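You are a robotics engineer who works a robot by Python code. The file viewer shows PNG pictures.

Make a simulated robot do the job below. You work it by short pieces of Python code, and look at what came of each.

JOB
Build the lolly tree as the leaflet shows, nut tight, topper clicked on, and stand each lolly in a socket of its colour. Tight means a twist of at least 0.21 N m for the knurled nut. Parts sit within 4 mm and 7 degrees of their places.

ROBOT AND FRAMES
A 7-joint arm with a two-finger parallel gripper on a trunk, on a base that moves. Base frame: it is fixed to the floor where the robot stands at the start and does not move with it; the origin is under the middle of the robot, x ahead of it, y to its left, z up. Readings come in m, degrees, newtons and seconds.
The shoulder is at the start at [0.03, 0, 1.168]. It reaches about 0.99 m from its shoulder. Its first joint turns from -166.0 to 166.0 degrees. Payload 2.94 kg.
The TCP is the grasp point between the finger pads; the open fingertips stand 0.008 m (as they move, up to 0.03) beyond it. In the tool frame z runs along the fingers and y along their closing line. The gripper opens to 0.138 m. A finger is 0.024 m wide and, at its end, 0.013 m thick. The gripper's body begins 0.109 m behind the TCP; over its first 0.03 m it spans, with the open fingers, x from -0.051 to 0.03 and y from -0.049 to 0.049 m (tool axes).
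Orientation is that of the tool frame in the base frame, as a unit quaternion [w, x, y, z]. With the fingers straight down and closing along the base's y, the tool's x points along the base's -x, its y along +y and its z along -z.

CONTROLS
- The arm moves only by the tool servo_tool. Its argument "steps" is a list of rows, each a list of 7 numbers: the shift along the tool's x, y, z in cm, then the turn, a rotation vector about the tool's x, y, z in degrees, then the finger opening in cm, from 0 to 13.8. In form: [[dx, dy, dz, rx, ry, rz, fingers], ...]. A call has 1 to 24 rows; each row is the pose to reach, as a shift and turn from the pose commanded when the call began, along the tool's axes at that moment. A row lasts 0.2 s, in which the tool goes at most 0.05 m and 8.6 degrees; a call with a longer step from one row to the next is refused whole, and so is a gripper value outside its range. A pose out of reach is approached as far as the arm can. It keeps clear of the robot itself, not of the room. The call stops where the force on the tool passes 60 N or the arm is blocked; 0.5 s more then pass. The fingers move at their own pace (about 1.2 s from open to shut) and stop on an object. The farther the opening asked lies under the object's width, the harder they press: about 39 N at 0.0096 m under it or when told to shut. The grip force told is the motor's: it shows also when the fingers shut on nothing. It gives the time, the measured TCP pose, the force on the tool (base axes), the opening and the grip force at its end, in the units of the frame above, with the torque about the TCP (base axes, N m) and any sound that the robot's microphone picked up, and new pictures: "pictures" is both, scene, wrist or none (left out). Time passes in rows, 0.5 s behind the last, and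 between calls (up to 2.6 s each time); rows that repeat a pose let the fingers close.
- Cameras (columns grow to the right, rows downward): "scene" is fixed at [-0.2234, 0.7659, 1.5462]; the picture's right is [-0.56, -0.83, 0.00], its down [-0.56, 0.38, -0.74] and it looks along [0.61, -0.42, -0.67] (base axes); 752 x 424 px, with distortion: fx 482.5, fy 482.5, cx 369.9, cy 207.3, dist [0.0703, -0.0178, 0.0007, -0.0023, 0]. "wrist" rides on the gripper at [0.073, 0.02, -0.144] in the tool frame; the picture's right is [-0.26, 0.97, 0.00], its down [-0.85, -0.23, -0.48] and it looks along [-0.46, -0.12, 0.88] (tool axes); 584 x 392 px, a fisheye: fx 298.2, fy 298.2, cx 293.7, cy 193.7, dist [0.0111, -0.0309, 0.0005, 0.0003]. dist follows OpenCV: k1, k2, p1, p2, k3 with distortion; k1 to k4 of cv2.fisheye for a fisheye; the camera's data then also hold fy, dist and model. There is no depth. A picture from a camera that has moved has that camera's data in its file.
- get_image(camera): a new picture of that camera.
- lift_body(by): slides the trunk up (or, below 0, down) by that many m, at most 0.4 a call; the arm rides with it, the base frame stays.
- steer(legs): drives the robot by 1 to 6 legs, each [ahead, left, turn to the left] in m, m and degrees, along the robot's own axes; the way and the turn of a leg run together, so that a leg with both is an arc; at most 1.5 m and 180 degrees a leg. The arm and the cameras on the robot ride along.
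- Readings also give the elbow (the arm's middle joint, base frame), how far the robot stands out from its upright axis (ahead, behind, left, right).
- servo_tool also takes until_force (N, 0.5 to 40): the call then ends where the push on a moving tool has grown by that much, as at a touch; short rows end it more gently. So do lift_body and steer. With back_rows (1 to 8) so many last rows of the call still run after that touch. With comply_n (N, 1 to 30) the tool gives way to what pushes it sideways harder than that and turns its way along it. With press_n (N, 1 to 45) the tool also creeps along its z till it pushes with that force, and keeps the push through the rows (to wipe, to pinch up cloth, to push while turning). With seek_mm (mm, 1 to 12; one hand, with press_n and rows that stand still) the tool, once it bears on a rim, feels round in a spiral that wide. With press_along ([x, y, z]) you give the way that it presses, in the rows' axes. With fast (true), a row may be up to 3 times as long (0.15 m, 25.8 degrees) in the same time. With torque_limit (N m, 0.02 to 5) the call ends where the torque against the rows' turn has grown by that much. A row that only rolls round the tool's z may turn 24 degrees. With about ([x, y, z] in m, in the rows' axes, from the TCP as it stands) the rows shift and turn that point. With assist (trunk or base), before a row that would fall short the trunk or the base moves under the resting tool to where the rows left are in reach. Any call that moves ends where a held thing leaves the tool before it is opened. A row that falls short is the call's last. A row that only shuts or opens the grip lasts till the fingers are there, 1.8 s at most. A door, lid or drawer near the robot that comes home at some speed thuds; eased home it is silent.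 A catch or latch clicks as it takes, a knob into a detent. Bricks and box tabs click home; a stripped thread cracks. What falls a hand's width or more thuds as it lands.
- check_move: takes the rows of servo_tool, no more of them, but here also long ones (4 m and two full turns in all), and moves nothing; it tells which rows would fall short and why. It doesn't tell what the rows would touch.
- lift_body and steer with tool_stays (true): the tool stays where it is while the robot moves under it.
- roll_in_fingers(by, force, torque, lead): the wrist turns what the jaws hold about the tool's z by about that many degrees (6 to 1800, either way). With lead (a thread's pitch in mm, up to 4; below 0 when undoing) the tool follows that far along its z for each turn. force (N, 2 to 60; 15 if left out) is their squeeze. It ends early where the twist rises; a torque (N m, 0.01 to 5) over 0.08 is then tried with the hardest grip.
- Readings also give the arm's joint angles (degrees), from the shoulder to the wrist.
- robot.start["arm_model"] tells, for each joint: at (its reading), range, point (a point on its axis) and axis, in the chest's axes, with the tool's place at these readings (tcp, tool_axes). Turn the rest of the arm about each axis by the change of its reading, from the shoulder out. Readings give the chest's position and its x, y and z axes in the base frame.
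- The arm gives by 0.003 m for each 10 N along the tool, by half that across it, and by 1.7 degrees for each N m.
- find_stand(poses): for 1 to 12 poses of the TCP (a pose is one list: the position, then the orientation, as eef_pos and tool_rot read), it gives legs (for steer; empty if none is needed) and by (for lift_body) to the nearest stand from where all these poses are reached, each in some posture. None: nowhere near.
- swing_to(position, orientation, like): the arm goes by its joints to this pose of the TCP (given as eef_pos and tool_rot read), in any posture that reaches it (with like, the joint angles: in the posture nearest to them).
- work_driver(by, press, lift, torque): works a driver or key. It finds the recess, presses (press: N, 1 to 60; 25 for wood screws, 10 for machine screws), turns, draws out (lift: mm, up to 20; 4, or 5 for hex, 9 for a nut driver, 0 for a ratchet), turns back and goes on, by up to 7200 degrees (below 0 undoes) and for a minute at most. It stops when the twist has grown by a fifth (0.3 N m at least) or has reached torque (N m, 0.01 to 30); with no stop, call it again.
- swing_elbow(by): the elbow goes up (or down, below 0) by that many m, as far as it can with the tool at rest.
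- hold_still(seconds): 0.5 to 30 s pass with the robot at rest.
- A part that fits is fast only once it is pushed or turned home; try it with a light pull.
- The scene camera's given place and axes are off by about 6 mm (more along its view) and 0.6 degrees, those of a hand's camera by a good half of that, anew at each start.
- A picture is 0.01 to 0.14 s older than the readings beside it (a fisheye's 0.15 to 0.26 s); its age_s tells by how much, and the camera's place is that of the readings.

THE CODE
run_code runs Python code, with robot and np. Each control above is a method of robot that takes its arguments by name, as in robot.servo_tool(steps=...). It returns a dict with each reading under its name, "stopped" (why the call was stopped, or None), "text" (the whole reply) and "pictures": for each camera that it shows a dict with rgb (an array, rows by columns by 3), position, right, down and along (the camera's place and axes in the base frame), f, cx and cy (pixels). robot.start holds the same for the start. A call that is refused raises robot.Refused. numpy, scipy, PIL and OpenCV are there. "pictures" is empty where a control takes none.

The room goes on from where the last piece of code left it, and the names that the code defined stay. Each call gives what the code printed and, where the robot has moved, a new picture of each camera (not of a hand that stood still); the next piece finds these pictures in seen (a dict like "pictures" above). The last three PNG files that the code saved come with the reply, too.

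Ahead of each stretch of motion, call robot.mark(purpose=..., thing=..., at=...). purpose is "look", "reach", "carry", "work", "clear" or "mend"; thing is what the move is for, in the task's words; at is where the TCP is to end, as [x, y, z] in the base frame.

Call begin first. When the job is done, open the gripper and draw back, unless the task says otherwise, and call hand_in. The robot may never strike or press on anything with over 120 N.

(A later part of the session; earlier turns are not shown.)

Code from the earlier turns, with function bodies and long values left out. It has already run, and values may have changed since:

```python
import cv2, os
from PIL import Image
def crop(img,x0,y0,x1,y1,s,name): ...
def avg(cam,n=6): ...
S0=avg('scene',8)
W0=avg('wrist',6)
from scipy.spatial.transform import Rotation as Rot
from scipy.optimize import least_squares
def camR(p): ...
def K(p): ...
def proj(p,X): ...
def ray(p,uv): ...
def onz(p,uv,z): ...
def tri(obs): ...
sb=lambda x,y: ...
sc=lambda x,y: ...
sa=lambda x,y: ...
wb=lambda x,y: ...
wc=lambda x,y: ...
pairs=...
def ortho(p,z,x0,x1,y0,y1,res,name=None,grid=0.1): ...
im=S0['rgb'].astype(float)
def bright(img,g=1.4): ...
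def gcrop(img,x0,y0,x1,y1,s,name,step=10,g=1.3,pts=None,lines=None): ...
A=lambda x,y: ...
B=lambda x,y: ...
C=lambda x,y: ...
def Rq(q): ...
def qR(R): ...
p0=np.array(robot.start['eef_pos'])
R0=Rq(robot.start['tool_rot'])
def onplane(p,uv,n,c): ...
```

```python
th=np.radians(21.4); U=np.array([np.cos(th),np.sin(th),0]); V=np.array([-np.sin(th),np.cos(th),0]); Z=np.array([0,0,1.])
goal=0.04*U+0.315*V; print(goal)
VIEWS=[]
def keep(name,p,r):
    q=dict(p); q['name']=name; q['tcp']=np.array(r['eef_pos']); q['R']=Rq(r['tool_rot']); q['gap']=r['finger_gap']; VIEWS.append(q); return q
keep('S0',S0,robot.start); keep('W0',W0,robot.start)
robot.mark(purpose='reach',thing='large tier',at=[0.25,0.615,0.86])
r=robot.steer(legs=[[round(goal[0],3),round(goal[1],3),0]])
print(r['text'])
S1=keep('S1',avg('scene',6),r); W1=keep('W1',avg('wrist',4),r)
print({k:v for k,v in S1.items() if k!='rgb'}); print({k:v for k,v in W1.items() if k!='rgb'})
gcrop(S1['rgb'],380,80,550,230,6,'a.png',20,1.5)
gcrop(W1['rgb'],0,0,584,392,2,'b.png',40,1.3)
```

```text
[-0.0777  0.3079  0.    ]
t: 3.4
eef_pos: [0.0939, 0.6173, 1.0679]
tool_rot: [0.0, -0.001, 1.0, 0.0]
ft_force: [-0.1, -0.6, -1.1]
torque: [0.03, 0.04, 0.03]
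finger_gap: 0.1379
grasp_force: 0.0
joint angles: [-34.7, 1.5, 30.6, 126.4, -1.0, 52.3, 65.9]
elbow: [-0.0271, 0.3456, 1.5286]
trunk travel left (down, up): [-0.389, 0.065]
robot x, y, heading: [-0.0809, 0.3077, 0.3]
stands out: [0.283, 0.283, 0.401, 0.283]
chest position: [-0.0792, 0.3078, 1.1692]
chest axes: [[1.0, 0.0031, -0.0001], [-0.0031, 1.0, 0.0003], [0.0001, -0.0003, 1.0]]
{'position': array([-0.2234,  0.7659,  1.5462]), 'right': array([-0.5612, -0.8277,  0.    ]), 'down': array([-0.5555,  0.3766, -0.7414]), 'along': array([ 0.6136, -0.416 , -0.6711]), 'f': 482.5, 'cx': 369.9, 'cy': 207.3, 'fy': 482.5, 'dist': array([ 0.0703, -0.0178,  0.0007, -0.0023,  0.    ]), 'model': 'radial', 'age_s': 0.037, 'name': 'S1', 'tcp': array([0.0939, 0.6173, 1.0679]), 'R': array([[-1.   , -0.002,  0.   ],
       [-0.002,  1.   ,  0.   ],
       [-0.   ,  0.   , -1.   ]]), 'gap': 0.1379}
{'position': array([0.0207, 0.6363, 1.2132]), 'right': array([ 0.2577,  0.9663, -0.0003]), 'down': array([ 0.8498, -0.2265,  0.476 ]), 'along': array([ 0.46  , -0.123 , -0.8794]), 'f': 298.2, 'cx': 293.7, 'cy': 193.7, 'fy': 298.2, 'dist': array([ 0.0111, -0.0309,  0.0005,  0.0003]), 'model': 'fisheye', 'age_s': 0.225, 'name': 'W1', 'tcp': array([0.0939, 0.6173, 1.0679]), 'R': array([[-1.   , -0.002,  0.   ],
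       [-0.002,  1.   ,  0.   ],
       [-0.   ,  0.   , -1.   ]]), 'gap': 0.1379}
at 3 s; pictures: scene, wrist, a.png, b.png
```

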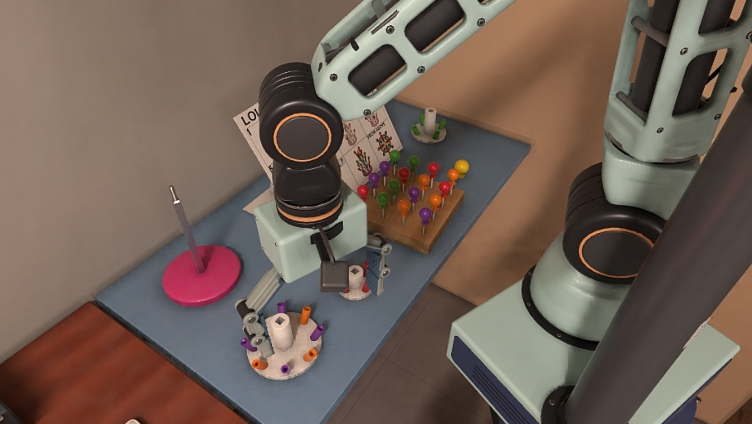

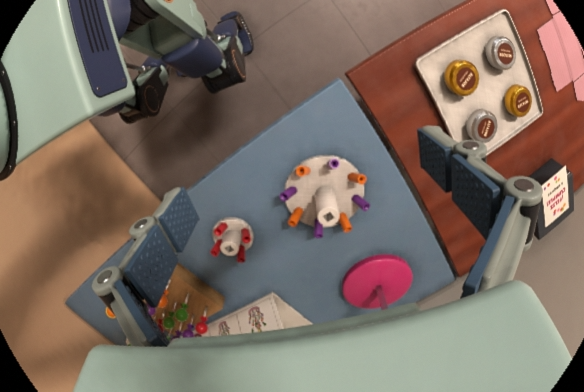

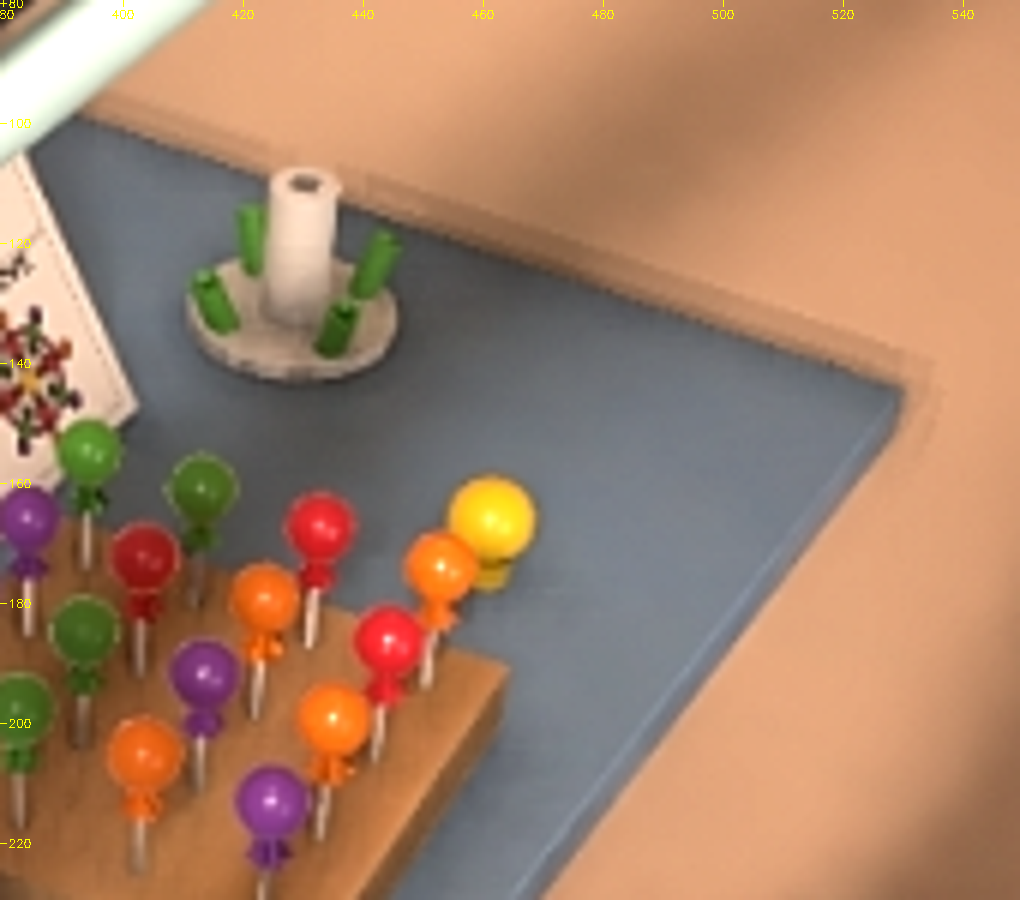

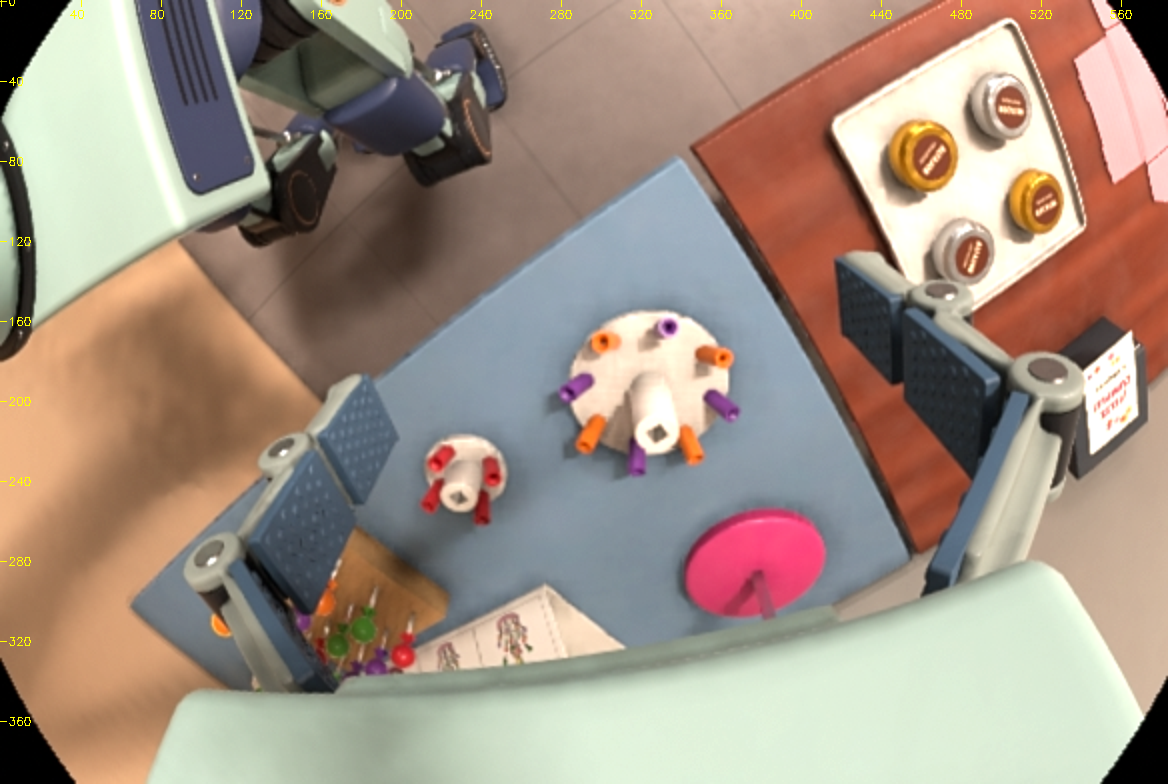

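```python
a=gcrop(S1['rgb'],340,90,440,220,8,None,20,1.6); b=gcrop(S0['rgb'],235,140,335,270,8,None,20,1.6)
Image.fromarray(np.hstack([a,b])).save('a.png')
gcrop(W0['rgb'],170,240,330,345,8,'b.png',20,1.6)
# leaflet rectified
src=np.float32([sa(48,497),sa(781,42),sa(1070,677),sa(485,1237)]); dst=np.float32([[0,0],[1400,0],[1400,1050],[0,1050]])
Image.fromarray(bright(cv2.warpPerspective(S0['rgb'],cv2.getPerspectiveTransform(src,dst),(1400,1050),flags=cv2.INTER_CUBIC),1.3)).save('c.png')
print(onplane(S0,src[0],V,0.270)@np.array([U,V,Z]).T, onplane(S0,src[1],V,-0.14)@np.array([U,V,Z]).T)
```

```text
[0.7552 0.27   1.0404] [ 0.7577 -0.14    1.0465]
at 3 s; pictures: a.png, b.png, c.png
```

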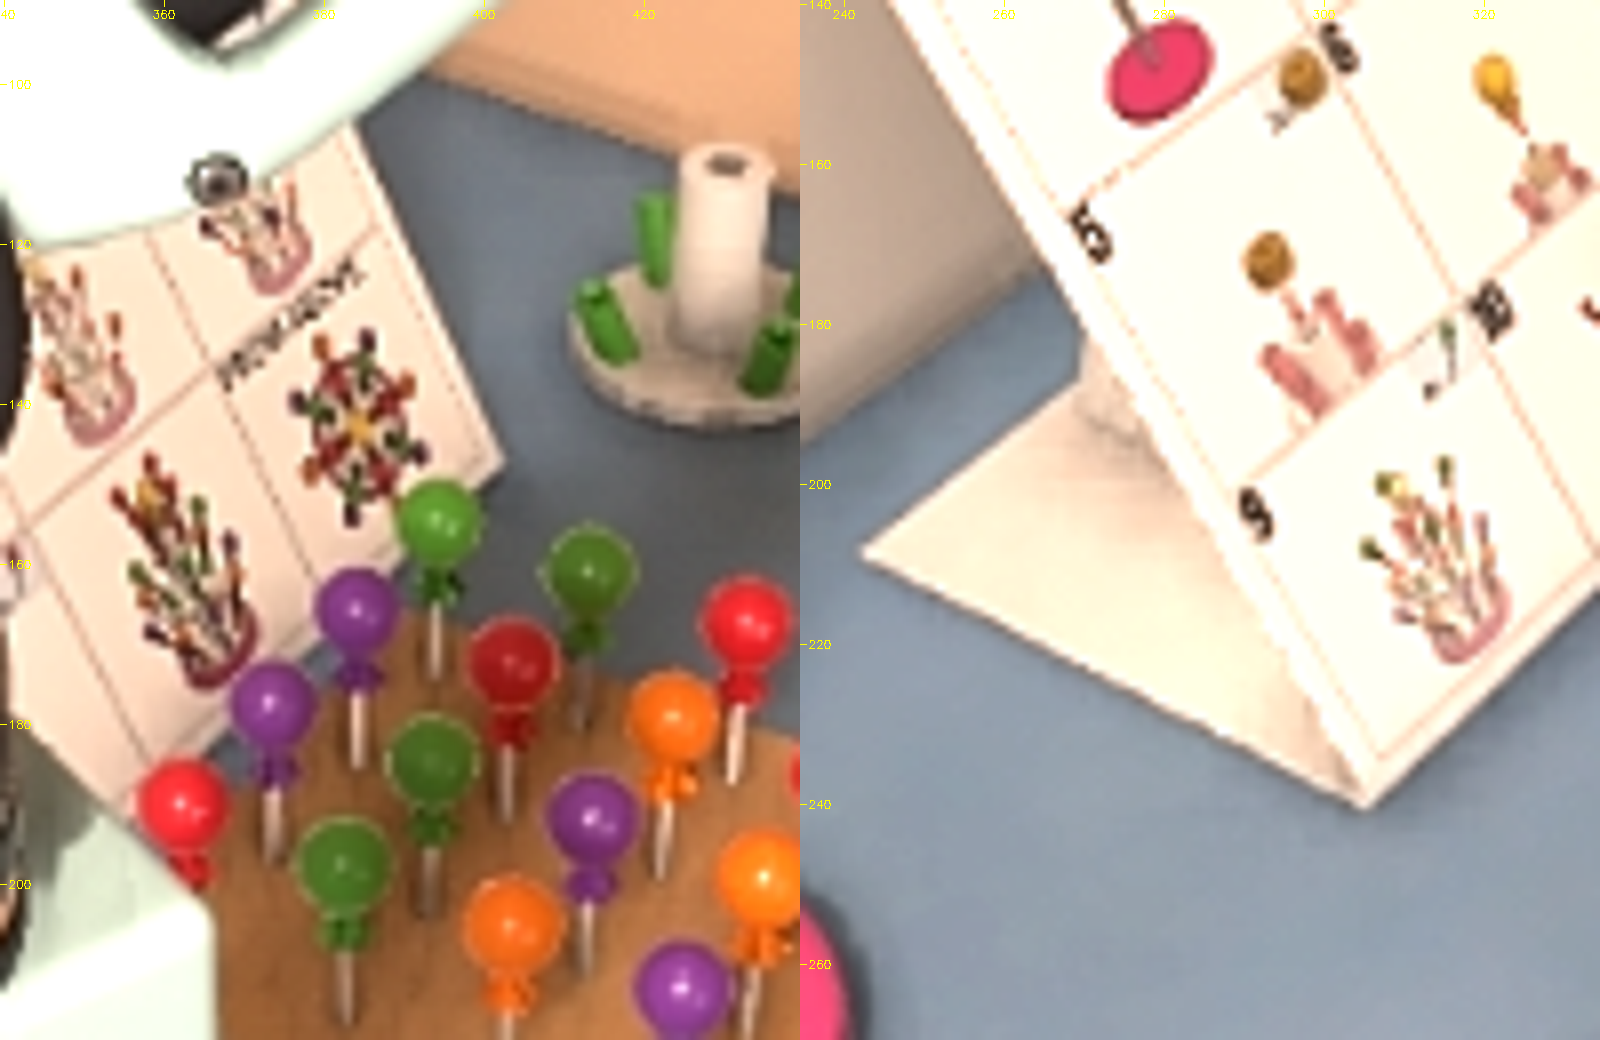

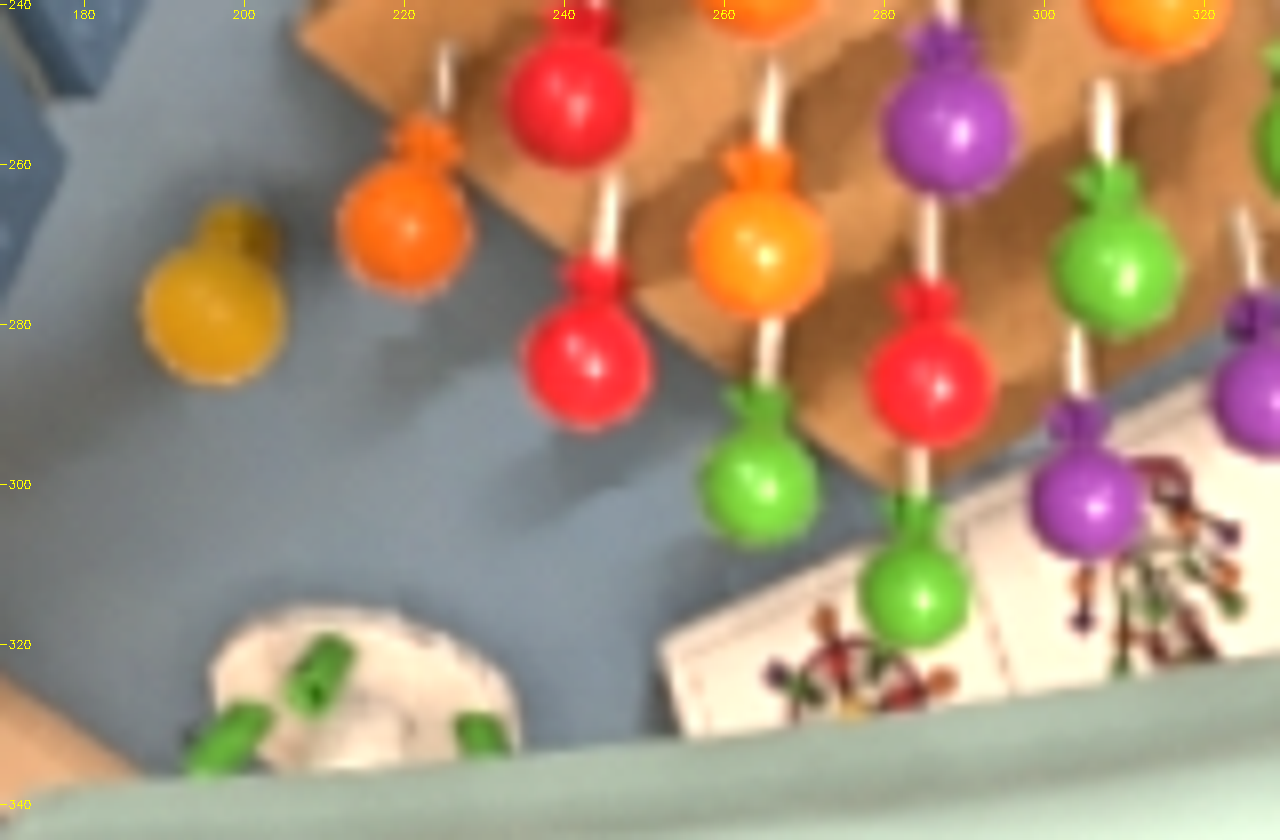

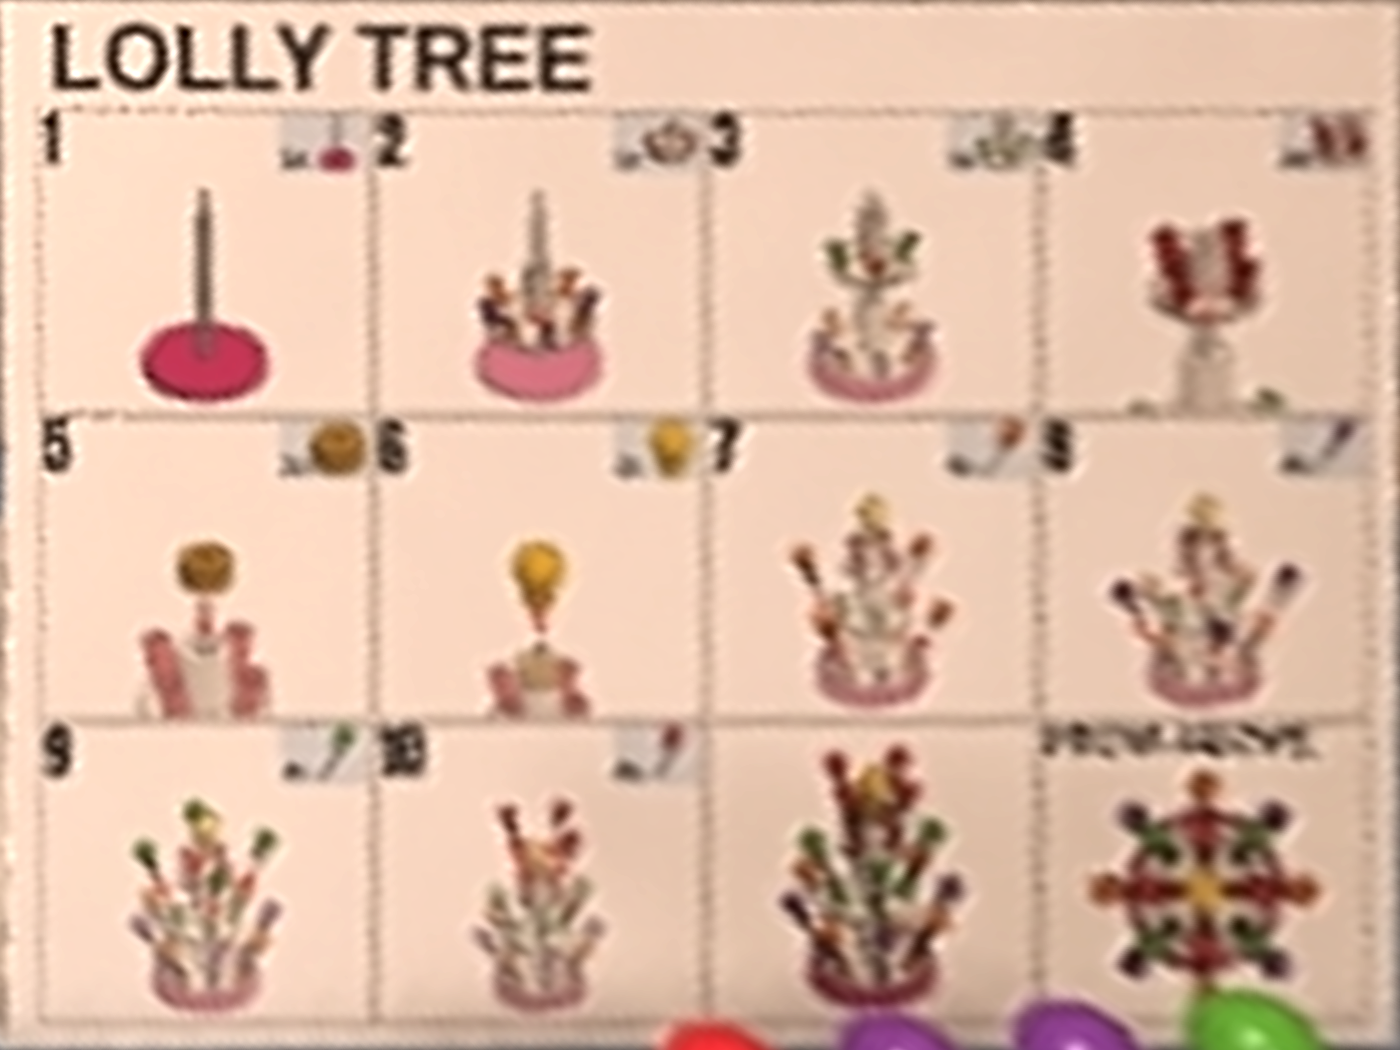

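```python
gcrop(S0['rgb'],232,295,337,385,10,'a.png',10,1.15)
gcrop(W1['rgb'],272,148,377,245,10,'b.png',10,1.15)
a=gcrop(S0['rgb'],155,178,250,312,8,None,10,1.3); b=gcrop(W0['rgb'],515,200,584,334,8,None,10,1.3)
Image.fromarray(np.hstack([a,b])).save('c.png')
```

```text
at 3 s; pictures: a.png, b.png, c.png
```

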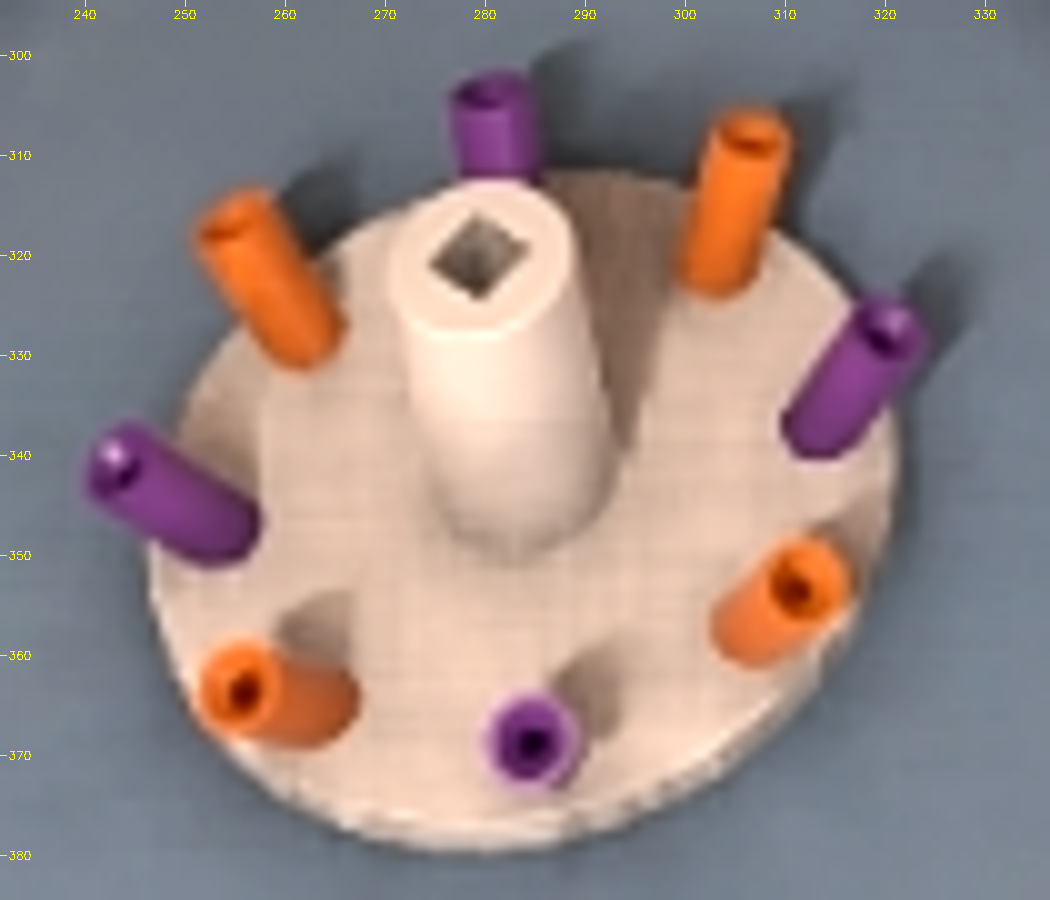

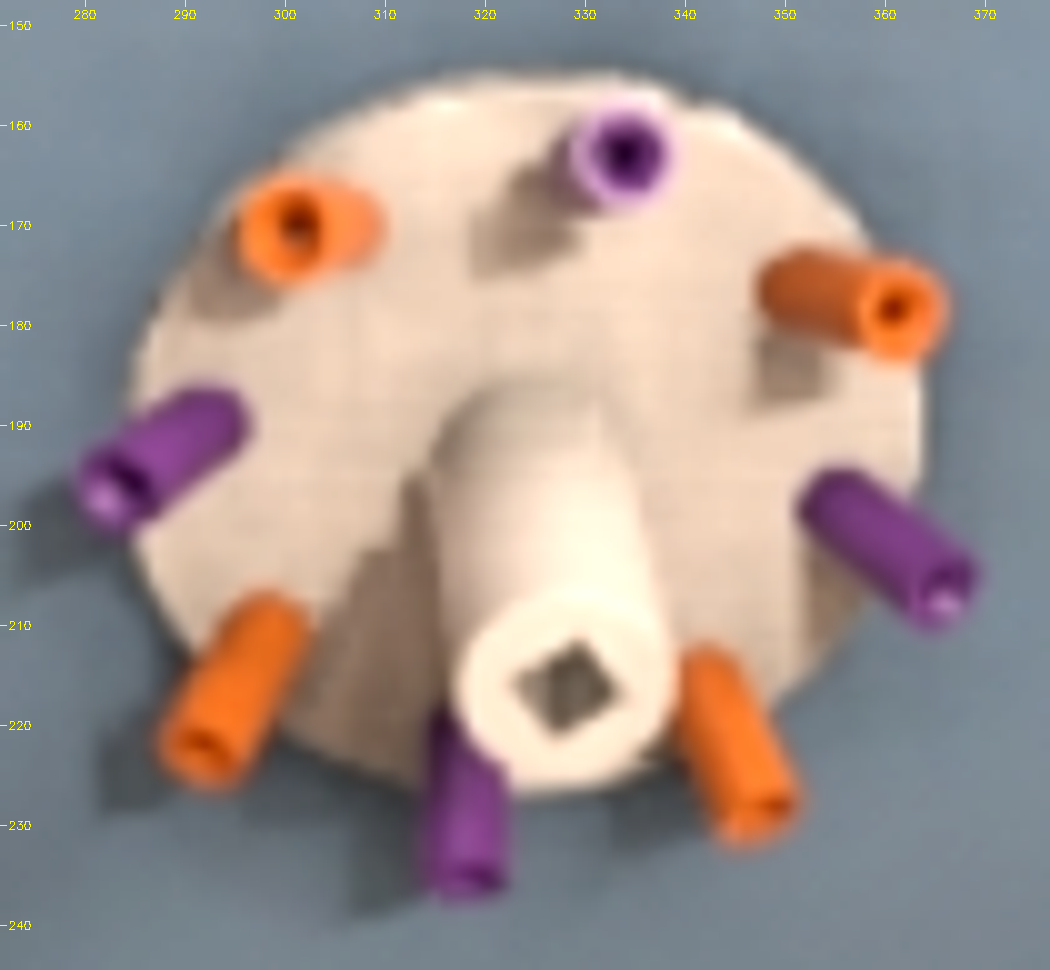

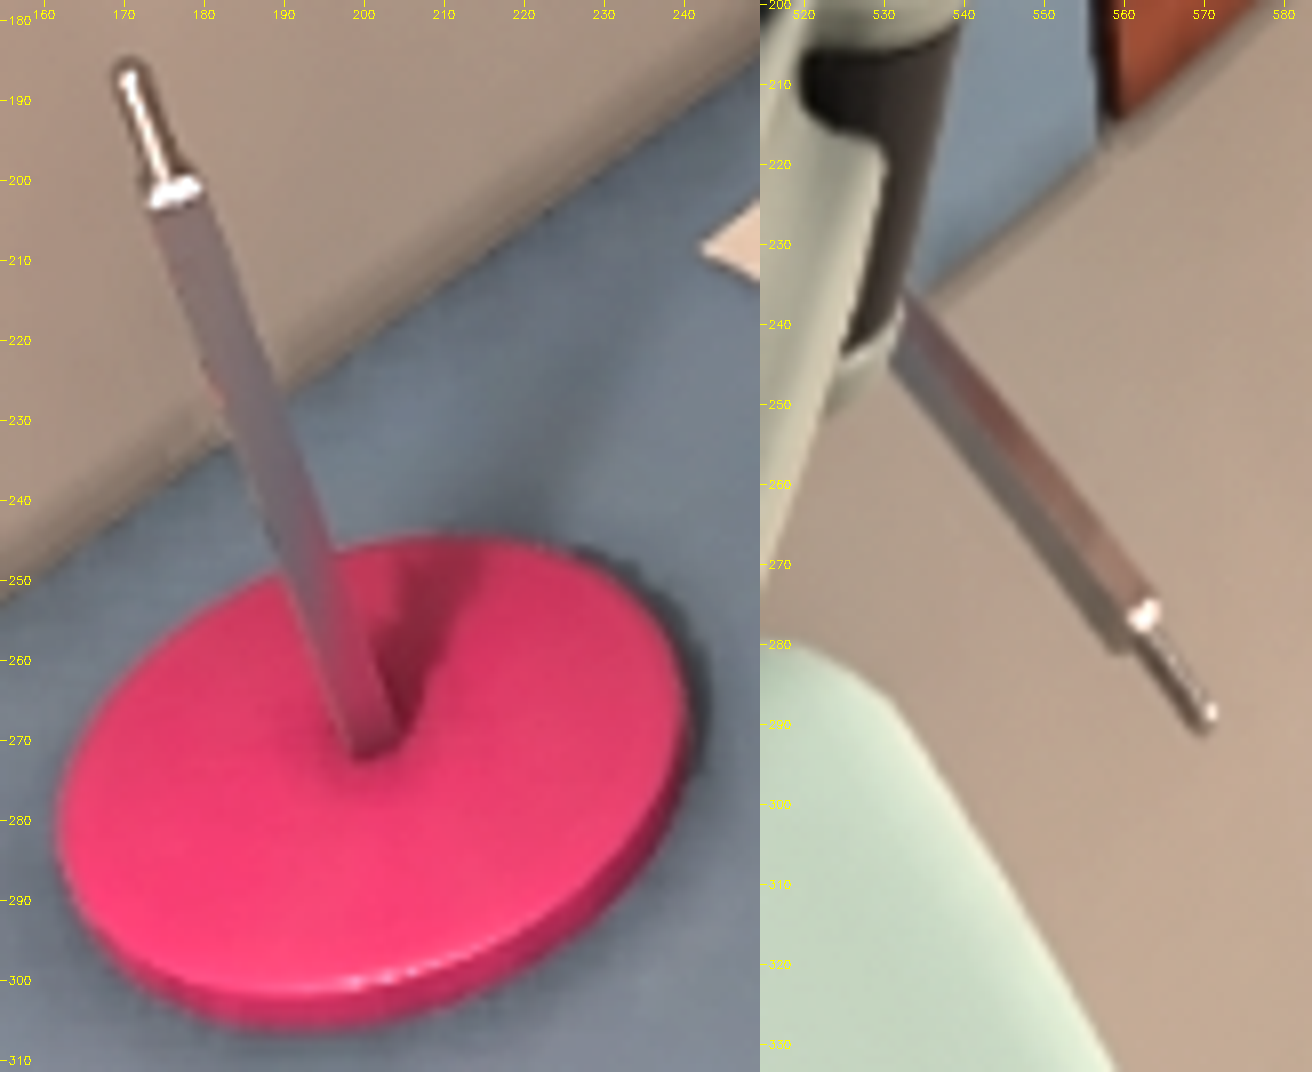

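```python
def cr(x0,y0,s,ox=0,oy=0): return lambda x,y:(x0+(x-ox+.5)/s-.5,y0+(y-oy+.5)/s-.5)
OBS=[]  # (view, point, uv, sigma)
def ob(v,f,d,sig=0.3):
    for k,xy in d.items(): OBS.append((v,k,np.array(f(*xy)),sig))
for k,(a,b) in pairs.items():
    if k in('post tip','post sh','tabcorner','block c','block c2','block c3','big hub'): continue
    OBS.append(('S0',k,np.array(a),.3)); OBS.append(('W0',k,np.array(b),.3))
ob('S0',cr(232,295,10),{'b0':(232,222),'b7':(492,92),'b6':(752,137),'b5':(886,330),'b4':(804,580),'b3':(532,741),'b2':(243,688),'b1':(118,462),'big hub':(480,258)})
ob('W1',cr(272,148,10),{'b3':(622,156),'b2':(901,309),'b1':(941,594),'b0':(759,812),'b7':(463,880),'b6':(202,753),'b5':(113,492),'b4':(287,232),'big hub':(567,689)})
ob('W0',wc,{'big hub':(618,490),'b4':(500,320),'b3':(591,310),'b5':(434,416),'b6':(439,542)})
ob('W1',cr(0,0,2),{'red hub':(459,496),'red03':(403,656),'leaf bl':(546,585)},.5)
ob('S0',cr(155,178,8),{'post tip':(127,73)},.4); ob('W0',cr(515,200,8,760),{'post tip':(1203,719)},.6)
def view(n): return [v for v in VIEWS if v['name']==n][0]
# nominal mount in the tool frame, from the given data
Ws=[v for v in VIEWS if v['model']=='fisheye']
for v in Ws: print(v['R'].T@(v['position']-v['tcp']), camR(v)@v['R'])
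```

```text
[ 0.0714  0.0199 -0.1444] [[-0.2617  0.9651 -0.0007]
 [-0.8487 -0.2305 -0.476 ]
 [-0.4596 -0.1239  0.8794]]
[ 0.0732  0.0191 -0.1453] [[-0.2596  0.9657  0.0003]
 [-0.8493 -0.2282 -0.4761]
 [-0.4597 -0.1239  0.8794]]
at 3 s; pictures: none, as the robot has not moved
```

```python
rv=lambda v:Rot.from_rotvec(v).as_matrix()
lg=lambda R:Rot.from_matrix(R).as_rotvec()
MN_t=np.array([0.073,0.02,-0.144]); MN_R=camR({'right':[-0.2603,0.9655,0],'down':[-0.8491,-0.229,-0.476],'along':[-0.4596,-0.1239,0.8794]})  # rows: cam axes in tool
CAL={'w':np.zeros(6),'s':np.zeros(6),'h':{}}
def handpose(v):
    Rc=camR(v).T@MN_R; R=v['R']@rv(lg(v['R'].T@Rc)/2)
    p=(v['tcp']+v['position']-R@MN_t)/2
    return p,R
def wcam(p,R,w=None,base=None):
    w=CAL['w'] if w is None else w
    c=dict(W0 if base is None else base); c['position']=p+R@(MN_t+w[:3]); Rc=MN_R@rv(w[3:]).T@R.T
    c['right'],c['down'],c['along']=Rc; return c
def cam(v,w=None,s=None,h=None):
    if v['model']=='fisheye':
        p,R=v.get('hp') or handpose(v)
        h=CAL['h'].get(v.get('name'),np.zeros(6)) if h is None else h
        return wcam(p+h[:3],rv(h[3:])@R,w,v)
    s=CAL['s'] if s is None else s
    c=dict(v); c['position']=S0['position']+s[:3]; c['right'],c['down'],c['along']=camR(S0)@rv(s[3:]).T; return c
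PTS={}; HOBS=[]  # HOBS: (view, point fixed in tool, uv, sigma)
HPRI={}          # priors of tool-fixed points: name -> (xyz, sigmas)
EXTRA=[]
def BA(verbose=True):
    from collections import Counter
    cnt=Counter(o[1] for o in OBS); names=sorted(k for k in cnt if cnt[k]>1)
    ob_=[o for o in OBS if o[1] in names]; hn=sorted(set(o[1] for o in HOBS))
    vs=sorted(set(o[0] for o in ob_+HOBS)); vw=[n for n in vs if view(n)['model']=='fisheye']; vd={n:view(n) for n in vs}
    for n in vw:
        if 'hp' not in vd[n]: vd[n]['hp']=handpose(vd[n])
    X0=[PTS[k] if k in PTS else tri([(cam(vd[o[0]]),o[2]) for o in ob_ if o[1]==k])[0] for k in names]
    H0=[PTS.get('H'+k,HPRI[k][0]) for k in hn]
    x0=np.r_[CAL['w'],CAL['s'],np.ravel([CAL['h'].get(n,np.zeros(6)) for n in vw]),np.ravel(X0),np.ravel(H0)]
    idx={k:i for i,k in enumerate(names)}; hidx={k:i for i,k in enumerate(hn)}; nv=len(vw)
    by={n:[o for o in ob_ if o[0]==n] for n in vs}; hby={n:[o for o in HOBS if o[0]==n] for n in vs}
    def f(x,det=False):
        w,s=x[:6],x[6:12]; h=x[12:12+6*nv].reshape(-1,6); X=x[12+6*nv:12+6*nv+3*len(names)].reshape(-1,3); H=x[12+6*nv+3*len(names):].reshape(-1,3)
        res=[w[:3]/.0025,w[3:]/np.radians(.3),s[:3]/.006,s[3:]/np.radians(.6),(h/np.r_[[.0004]*3,[np.radians(.07)]*3]).ravel()]; D=[]
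        for n in vs:
            hh=h[vw.index(n)] if n in vw else None
            c=cam(vd[n],w,s,hh); L=by[n]+hby[n]; Y=[X[idx[o[1]]] for o in by[n]]
            if hby[n]:
                p,R=vd[n].get('hp') or (vd[n]['tcp'],vd[n]['R'])
                if hh is not None: p,R=p+hh[:3],rv(hh[3:])@R
                Y+=[p+R@H[hidx[o[1]]] for o in hby[n]]
            e=proj(c,Y)-np.array([o[2] for o in L]); res.append((e/np.array([o[3] for o in L])[:,None]).ravel())
            if det: D+=[(n,o[1],ee) for o,ee in zip(L,e)]
        for k in hn: res.append((H[hidx[k]]-HPRI[k][0])/HPRI[k][1])
        for g in EXTRA: res.append(np.atleast_1d(g({**{k:X[i] for k,i in idx.items()},**{'H'+k:H[i] for k,i in hidx.items()}})))
        return D if det else np.concatenate(res)
    sol=least_squares(f,x0,x_scale=1e-3,loss='soft_l1',f_scale=2.0); x=sol.x
    CAL['w'],CAL['s']=x[:6],x[6:12]
    for i,n in enumerate(vw): CAL['h'][n]=x[12+6*i:18+6*i]
    for k,i in idx.items(): PTS[k]=x[12+6*nv+3*i:15+6*nv+3*i]
    for k,i in hidx.items(): PTS['H'+k]=x[12+6*nv+3*len(names)+3*i:][:3]
    sd=np.sqrt(np.diag(np.linalg.inv(sol.jac.T@sol.jac)))
    if verbose:
        print('wrist mm',x[:3]*1e3,'deg',np.degrees(x[3:6]),'sd',sd[:3]*1e3,np.degrees(sd[3:6])); print('scene mm',x[6:9]*1e3,'deg',np.degrees(x[9:12]),'sd',sd[6:9]*1e3)
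        D=f(x,True); print('rms px',np.sqrt(np.mean([e@e for _,_,e in D])/2),[(n,k,np.round(e,1).tolist()) for n,k,e in D if np.abs(e).max()>.8])
BA()
for k in PTS: print(k,PTS[k])
B8=np.array([PTS['b%d'%i] for i in range(8)]); c=B8.mean(0); d=B8-c
print(c,np.hypot(d[:,0],d[:,1]),np.degrees(np.arctan2(d[:,1],d[:,0]))-45*np.arange(8))
for v,f,L in (('S0',cr(232,295,10),[(480,213),(531,249),(480,302),(428,265)]),('W1',cr(272,148,10),[(580,637),(625,691),(555,739),(510,685)])):
    q=onz(cam(view(v)),[f(*a) for a in L],PTS['big hub'][2]); print(np.linalg.norm(q-np.roll(q,1,0),axis=1))
print(onz(cam(W1),[cr(272,148,10)(*a) for a in [(452,690),(680,690)]],PTS['big hub'][2]))
```

```text
wrist mm [-0.6987  0.1829  0.0551] deg [ 0.3204  0.0025 -0.0483] sd [2.394  2.3601 2.3722] [0.2136 0.2689 0.1509]
scene mm [-4.2074 -1.1059  0.3087] deg [ 0.0178 -0.0588  0.2015] sd [3.3948 3.6065 3.9161]
rms px 0.16243384692845791 [('W1', 'red hub', [-0.3, 0.9])]
b0 [0.3182 0.6479 0.8121]
b1 [0.2845 0.6837 0.8112]
b2 [0.2292 0.6841 0.8174]
b3 [0.1977 0.6483 0.8107]
b4 [0.1967 0.5979 0.8128]
b5 [0.2308 0.5619 0.814 ]
b6 [0.2822 0.562  0.8122]
b7 [0.3159 0.5976 0.8153]
big hub [0.2568 0.6234 0.8553]
green33 [0.5134 0.1967 0.8715]
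leaf bl [0.4644 0.4707 0.7807]
leaf br [0.6225 0.0854 0.7867]
orange30 [0.3823 0.1286 0.8696]
post tip [0.4937 0.6888 1.0152]
purple0 [0.3135 0.2651 0.8723]
red hub [0.3018 0.4453 0.8213]
red03 [0.4464 0.3311 0.8723]
topper [0.4497 0.0315 0.8079]
[0.2569 0.6229 0.8132] [0.0662 0.0668 0.0672 0.0644 0.0652 0.0664 0.066  0.0642] [  22.16     20.574    24.3705   21.8    -337.4135 -338.1674 -337.4597 -338.2364]
[0.0126 0.0121 0.0126 0.0122]
[0.0125 0.0116 0.0127 0.0117]
[[0.2529 0.6073 0.8553]
 [0.2615 0.6391 0.8553]]
at 3 s; pictures: none, as the robot has not moved
```

```python
from scipy.interpolate import CubicSpline, PchipInterpolator
from scipy.spatial.transform import Slerp
rad=np.radians; deg=np.degrees
def unit(v): v=np.array(v,float); return v/np.linalg.norm(v)
def Rz(a): return rv([0,0,rad(a)])
def toolR(az,tilt):
    # fingers point down, leaning 'tilt' towards azimuth az; camera on the near (low) side
    return Rz(az)@rv([0,-rad(tilt),0])@np.diag([-1.,1,-1])
hp,hR=handpose(W1)
CMD={'p':hp.copy(),'R':Rz(0.17)@np.diag([-1.,1,-1]),'g':13.8}
LOG=[]
def plan(wps,vmax=0.045,wmax=8.0,acc=0.018,start=None,vend=None,blend=0.04):
    """wps: list of (p,R,gap_cm); rounded corners, eased ends; returns list of (p,R,g) per row"""
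    s=start or (CMD['p'],CMD['R'],CMD['g']); W=[s]+list(wps)
    k=vmax/rad(wmax)
    L=[max(np.linalg.norm(np.array(b[0])-a[0]),k*np.linalg.norm(lg(a[1].T@b[1])),1e-4) for a,b in zip(W,W[1:])]
    S=np.r_[0,np.cumsum(L)]; ds=0.0005; n=max(int(S[-1]/ds),4)+1; t=np.linspace(0,S[-1],n)
    Pp=np.array([np.interp(t,S,[w[0][i] for w in W]) for i in range(3)]).T; G=np.interp(t,S,[w[2] for w in W])
    Q=Slerp(S,Rot.from_matrix([w[1] for w in W]))(t).as_quat()
    for i in range(1,n):
        if Q[i]@Q[i-1]<0: Q[i]*=-1
    Y=np.c_[Pp,Q]; Ys=Y.copy()
    for j in range(1,len(W)-1):
        b=min(blend,0.5*L[j-1],0.5*L[j]); ia,ib=np.searchsorted(t,[S[j]-b,S[j]+b]); ib=min(ib,n-1); ic=np.searchsorted(t,S[j])
        if ib-ia>2:
            u=np.linspace(0,1,ib-ia+1)[:,None]; Ys[ia:ib+1]=(1-u)**2*Y[ia]+2*u*(1-u)*Y[ic]+u*u*Y[ib]
    T=S[-1]; ae=acc if vend is None else vend
    v=np.minimum(vmax,np.minimum(np.sqrt(2*acc*(t+1e-4)),np.sqrt(2*ae*(T-t+1e-4)))); tt=np.r_[0,np.cumsum(np.diff(t)/(0.5*(v[1:]+v[:-1])))]
    N=max(1,int(np.ceil(tt[-1]))); out=[]
    for i in range(1,N+1):
        si=np.interp(tt[-1]*i/N,tt,t); y=np.array([np.interp(si,t,Ys[:,c]) for c in range(7)])
        out.append((y[:3],Rot.from_quat(y[3:]).as_matrix(),float(np.interp(si,t,G))))
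    out[-1]=(np.array(W[-1][0],float),W[-1][1],W[-1][2]); return out
def rows(path):
    return [[*np.round(100*CMD['R'].T@(p-CMD['p']),3).tolist(),*np.round(deg(lg(CMD['R'].T@R)),3).tolist(),round(float(g),2)] for p,R,g in path]
def brief(r):
    e=np.array(r['eef_pos'])-CMD['p']; a=deg(lg(Rq(r['tool_rot'])@CMD['R'].T))
    print('t',r['t'],'stop',r['stopped'],'| pos',r['eef_pos'],'err mm',np.round(e*1e3,1),'deg',np.round(a,2),'| F',r['ft_force'],'T',r['torque'],'| gap',r['finger_gap'],r['grasp_force'],'| q',r['joint angles'],'| chest z',r['chest position'][2])
    known=('t:','eef_pos','tool_rot','ft_force','torque:','finger_gap','grasp_force','joint angles','elbow','trunk travel','robot x','stands out','chest')
    for l in r['text'].split('\n'):
        if not l.startswith(known): print('   >>',l)
def sync(r):
    CMD['p']=np.array(r['eef_pos']); CMD['R']=Rq(r['tool_rot'])
def run(path,quiet=False,**kw):
    global last
    nch=int(np.ceil(len(path)/24)); sz=int(np.ceil(len(path)/nch))
    for i in range(0,len(path),sz):
        ch=path[i:i+sz]; r=robot.servo_tool(steps=rows(ch),**kw); last=r; LOG.append(r)
        CMD['p'],CMD['R'],CMD['g']=np.array(ch[-1][0],float),ch[-1][1],ch[-1][2]
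        if not quiet or r['stopped']: brief(r)
        if r['stopped'] or kw.get('press_n') or kw.get('comply_n') or np.linalg.norm(np.array(r['eef_pos'])-CMD['p'])>0.006:
            sync(r); break
    return r
def check(path):
    ch=path if len(path)<=24 else [path[int(round(i))] for i in np.linspace(0,len(path)-1,24)]
    return robot.check_move(steps=rows(ch))['text']
def snap(tag,r=None,n=3,scene=True):
    r=r or last
    w=keep('W'+tag,avg('wrist',n),r); s=keep('S'+tag,avg('scene',n),r) if scene else None
    w['cmd']=(CMD['p'].copy(),CMD['R'].copy()); return w,s
BIG=np.array([0.2568,0.6232,0.8553])
Rg=toolR(50,36); pg=BIG-[0,0,0.018]-Rg[:,2]*0.012
path=plan([(pg-Rg[:,2]*0.085,Rg,6.0)])
print(len(path),check(path+[(pg,Rg,6.0)]))
robot.mark(purpose='reach',thing='large tier',at=pg.tolist())
r=run(path); W2,S2=snap('2')
gcrop(W2['rgb'],0,0,584,392,2,'a.png',40,1.2)
```

```text
10 would fall short: row 6, 7, 8, 9, 10, 11 (row 6: joint 4 at its end (1 is at the shoulder); short by 0.005 m and 1.0 degrees; another posture of the arm reaches the last pose; with assist the robot looks for a place from which the rows are in reach)
t 5.0 stop None | pos [0.1703, 0.5969, 0.9749] err mm [-49.9  17.4  59.1] deg [ -6.47  13.22 -18.75] | F [0.1, 0.0, 1.4] T [-0.01, 0.02, -0.02] | gap 0.0881 0.1 | q [-38.5, 6.4, 19.4, 146.6, -54.5, 10.8, 80.1] | chest z 1.1692
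   >> out of reach, approached as far as the arm can: row 6 (row 6: joint 4 at its end (1 is at the shoulder); short by 0.005 m and 1.0 degrees)
   >> joints allow a turn about the tool's z of: [120.0, -270.0]
at 5 s; pictures: scene, wrist, a.png
```

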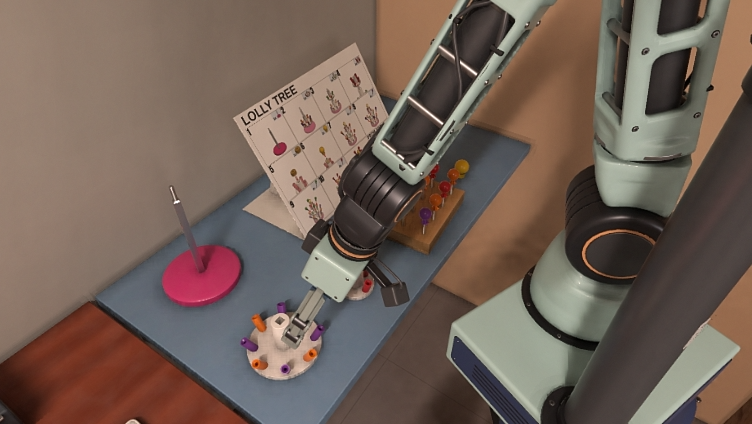

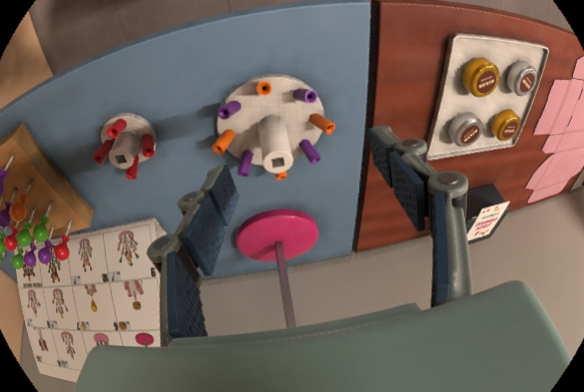

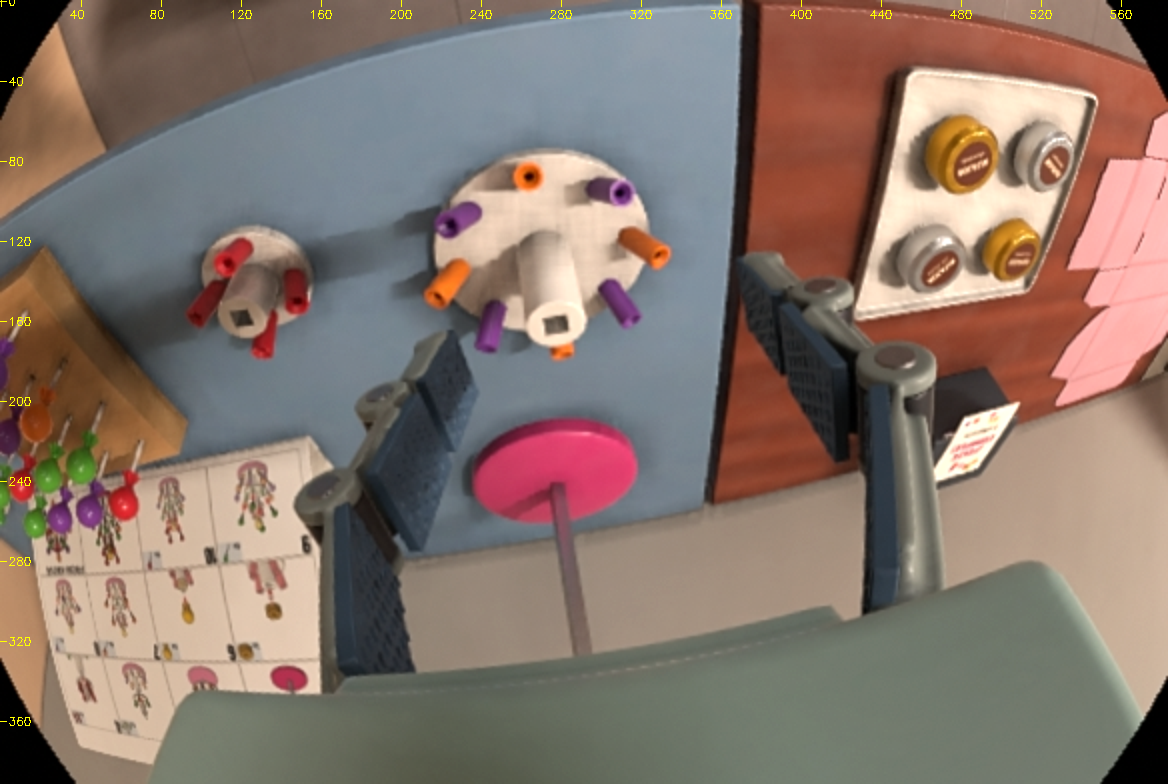

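```python
AM=robot.start['arm_model']; Q0=np.array(AM['at']); AX=np.array([unit(a) for a in AM['axis']]); AP=np.array(AM['point']); QR=np.array(AM['range'])
CH={'p':np.array([-0.0795,0.3080,1.169]),'R':Rz(0.17)}
def FK(q,full=False):
    R=np.eye(3); t=np.zeros(3); pts=[]; axs=[]
    for i in range(7):
        pts.append(R@AP[i]+t); axs.append(R@AX[i])
        Ri=rv(AX[i]*rad(q[i]-Q0[i])); t=t+R@(AP[i]-Ri@AP[i]); R=R@Ri
    p=CH['R']@(R@np.array(AM['tcp'])+t)+CH['p']; Rt=CH['R']@R@np.array(AM['tool_axes']).T
    if full: return p,Rt,np.array(pts)@CH['R'].T+CH['p'],np.array(axs)@CH['R'].T
    return p,Rt
def wdist(p,R): return np.linalg.norm(p-0.272*R[:,2]-(CH['p']+CH['R']@[0.03,0,0]))
p,Rt=FK(r['joint angles']); print(p,r['eef_pos'],deg(lg(Rt@Rq(r['tool_rot']).T)),wdist(p,Rt))
for q4 in (2,10,20,30,40,60,140,147):
    q=Q0.copy(); q[3]=q4; print(q4,round(wdist(*FK(q)),4),end='; ')
print(W2['R'].T@(W2['position']-W2['tcp']), camR(W2)@W2['R'])
gcrop(W2['rgb'],205,68,345,188,8,'a.png',10,1.1)
gcrop(W2['rgb'],225,200,335,335,8,'b.png',10,1.3)
gcrop(W2['rgb'],0,105,170,275,6,'c.png',10,1.3)
```

```text
[0.1704 0.5948 0.976 ] [0.1703, 0.5969, 0.9749] [-0.0773  0.0853 -0.1556] 0.2697746178683819
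2 0.711; 10 0.7132; 20 0.711; 30 0.7035; 40 0.6905; 60 0.6491; 140 0.3073; 147 0.2675; [ 0.0732  0.0181 -0.146 ] [[-0.2638  0.9646  0.0037]
 [-0.8489 -0.2303 -0.4757]
 [-0.458  -0.1286  0.8796]]
at 5 s; pictures: a.png, b.png, c.png
```

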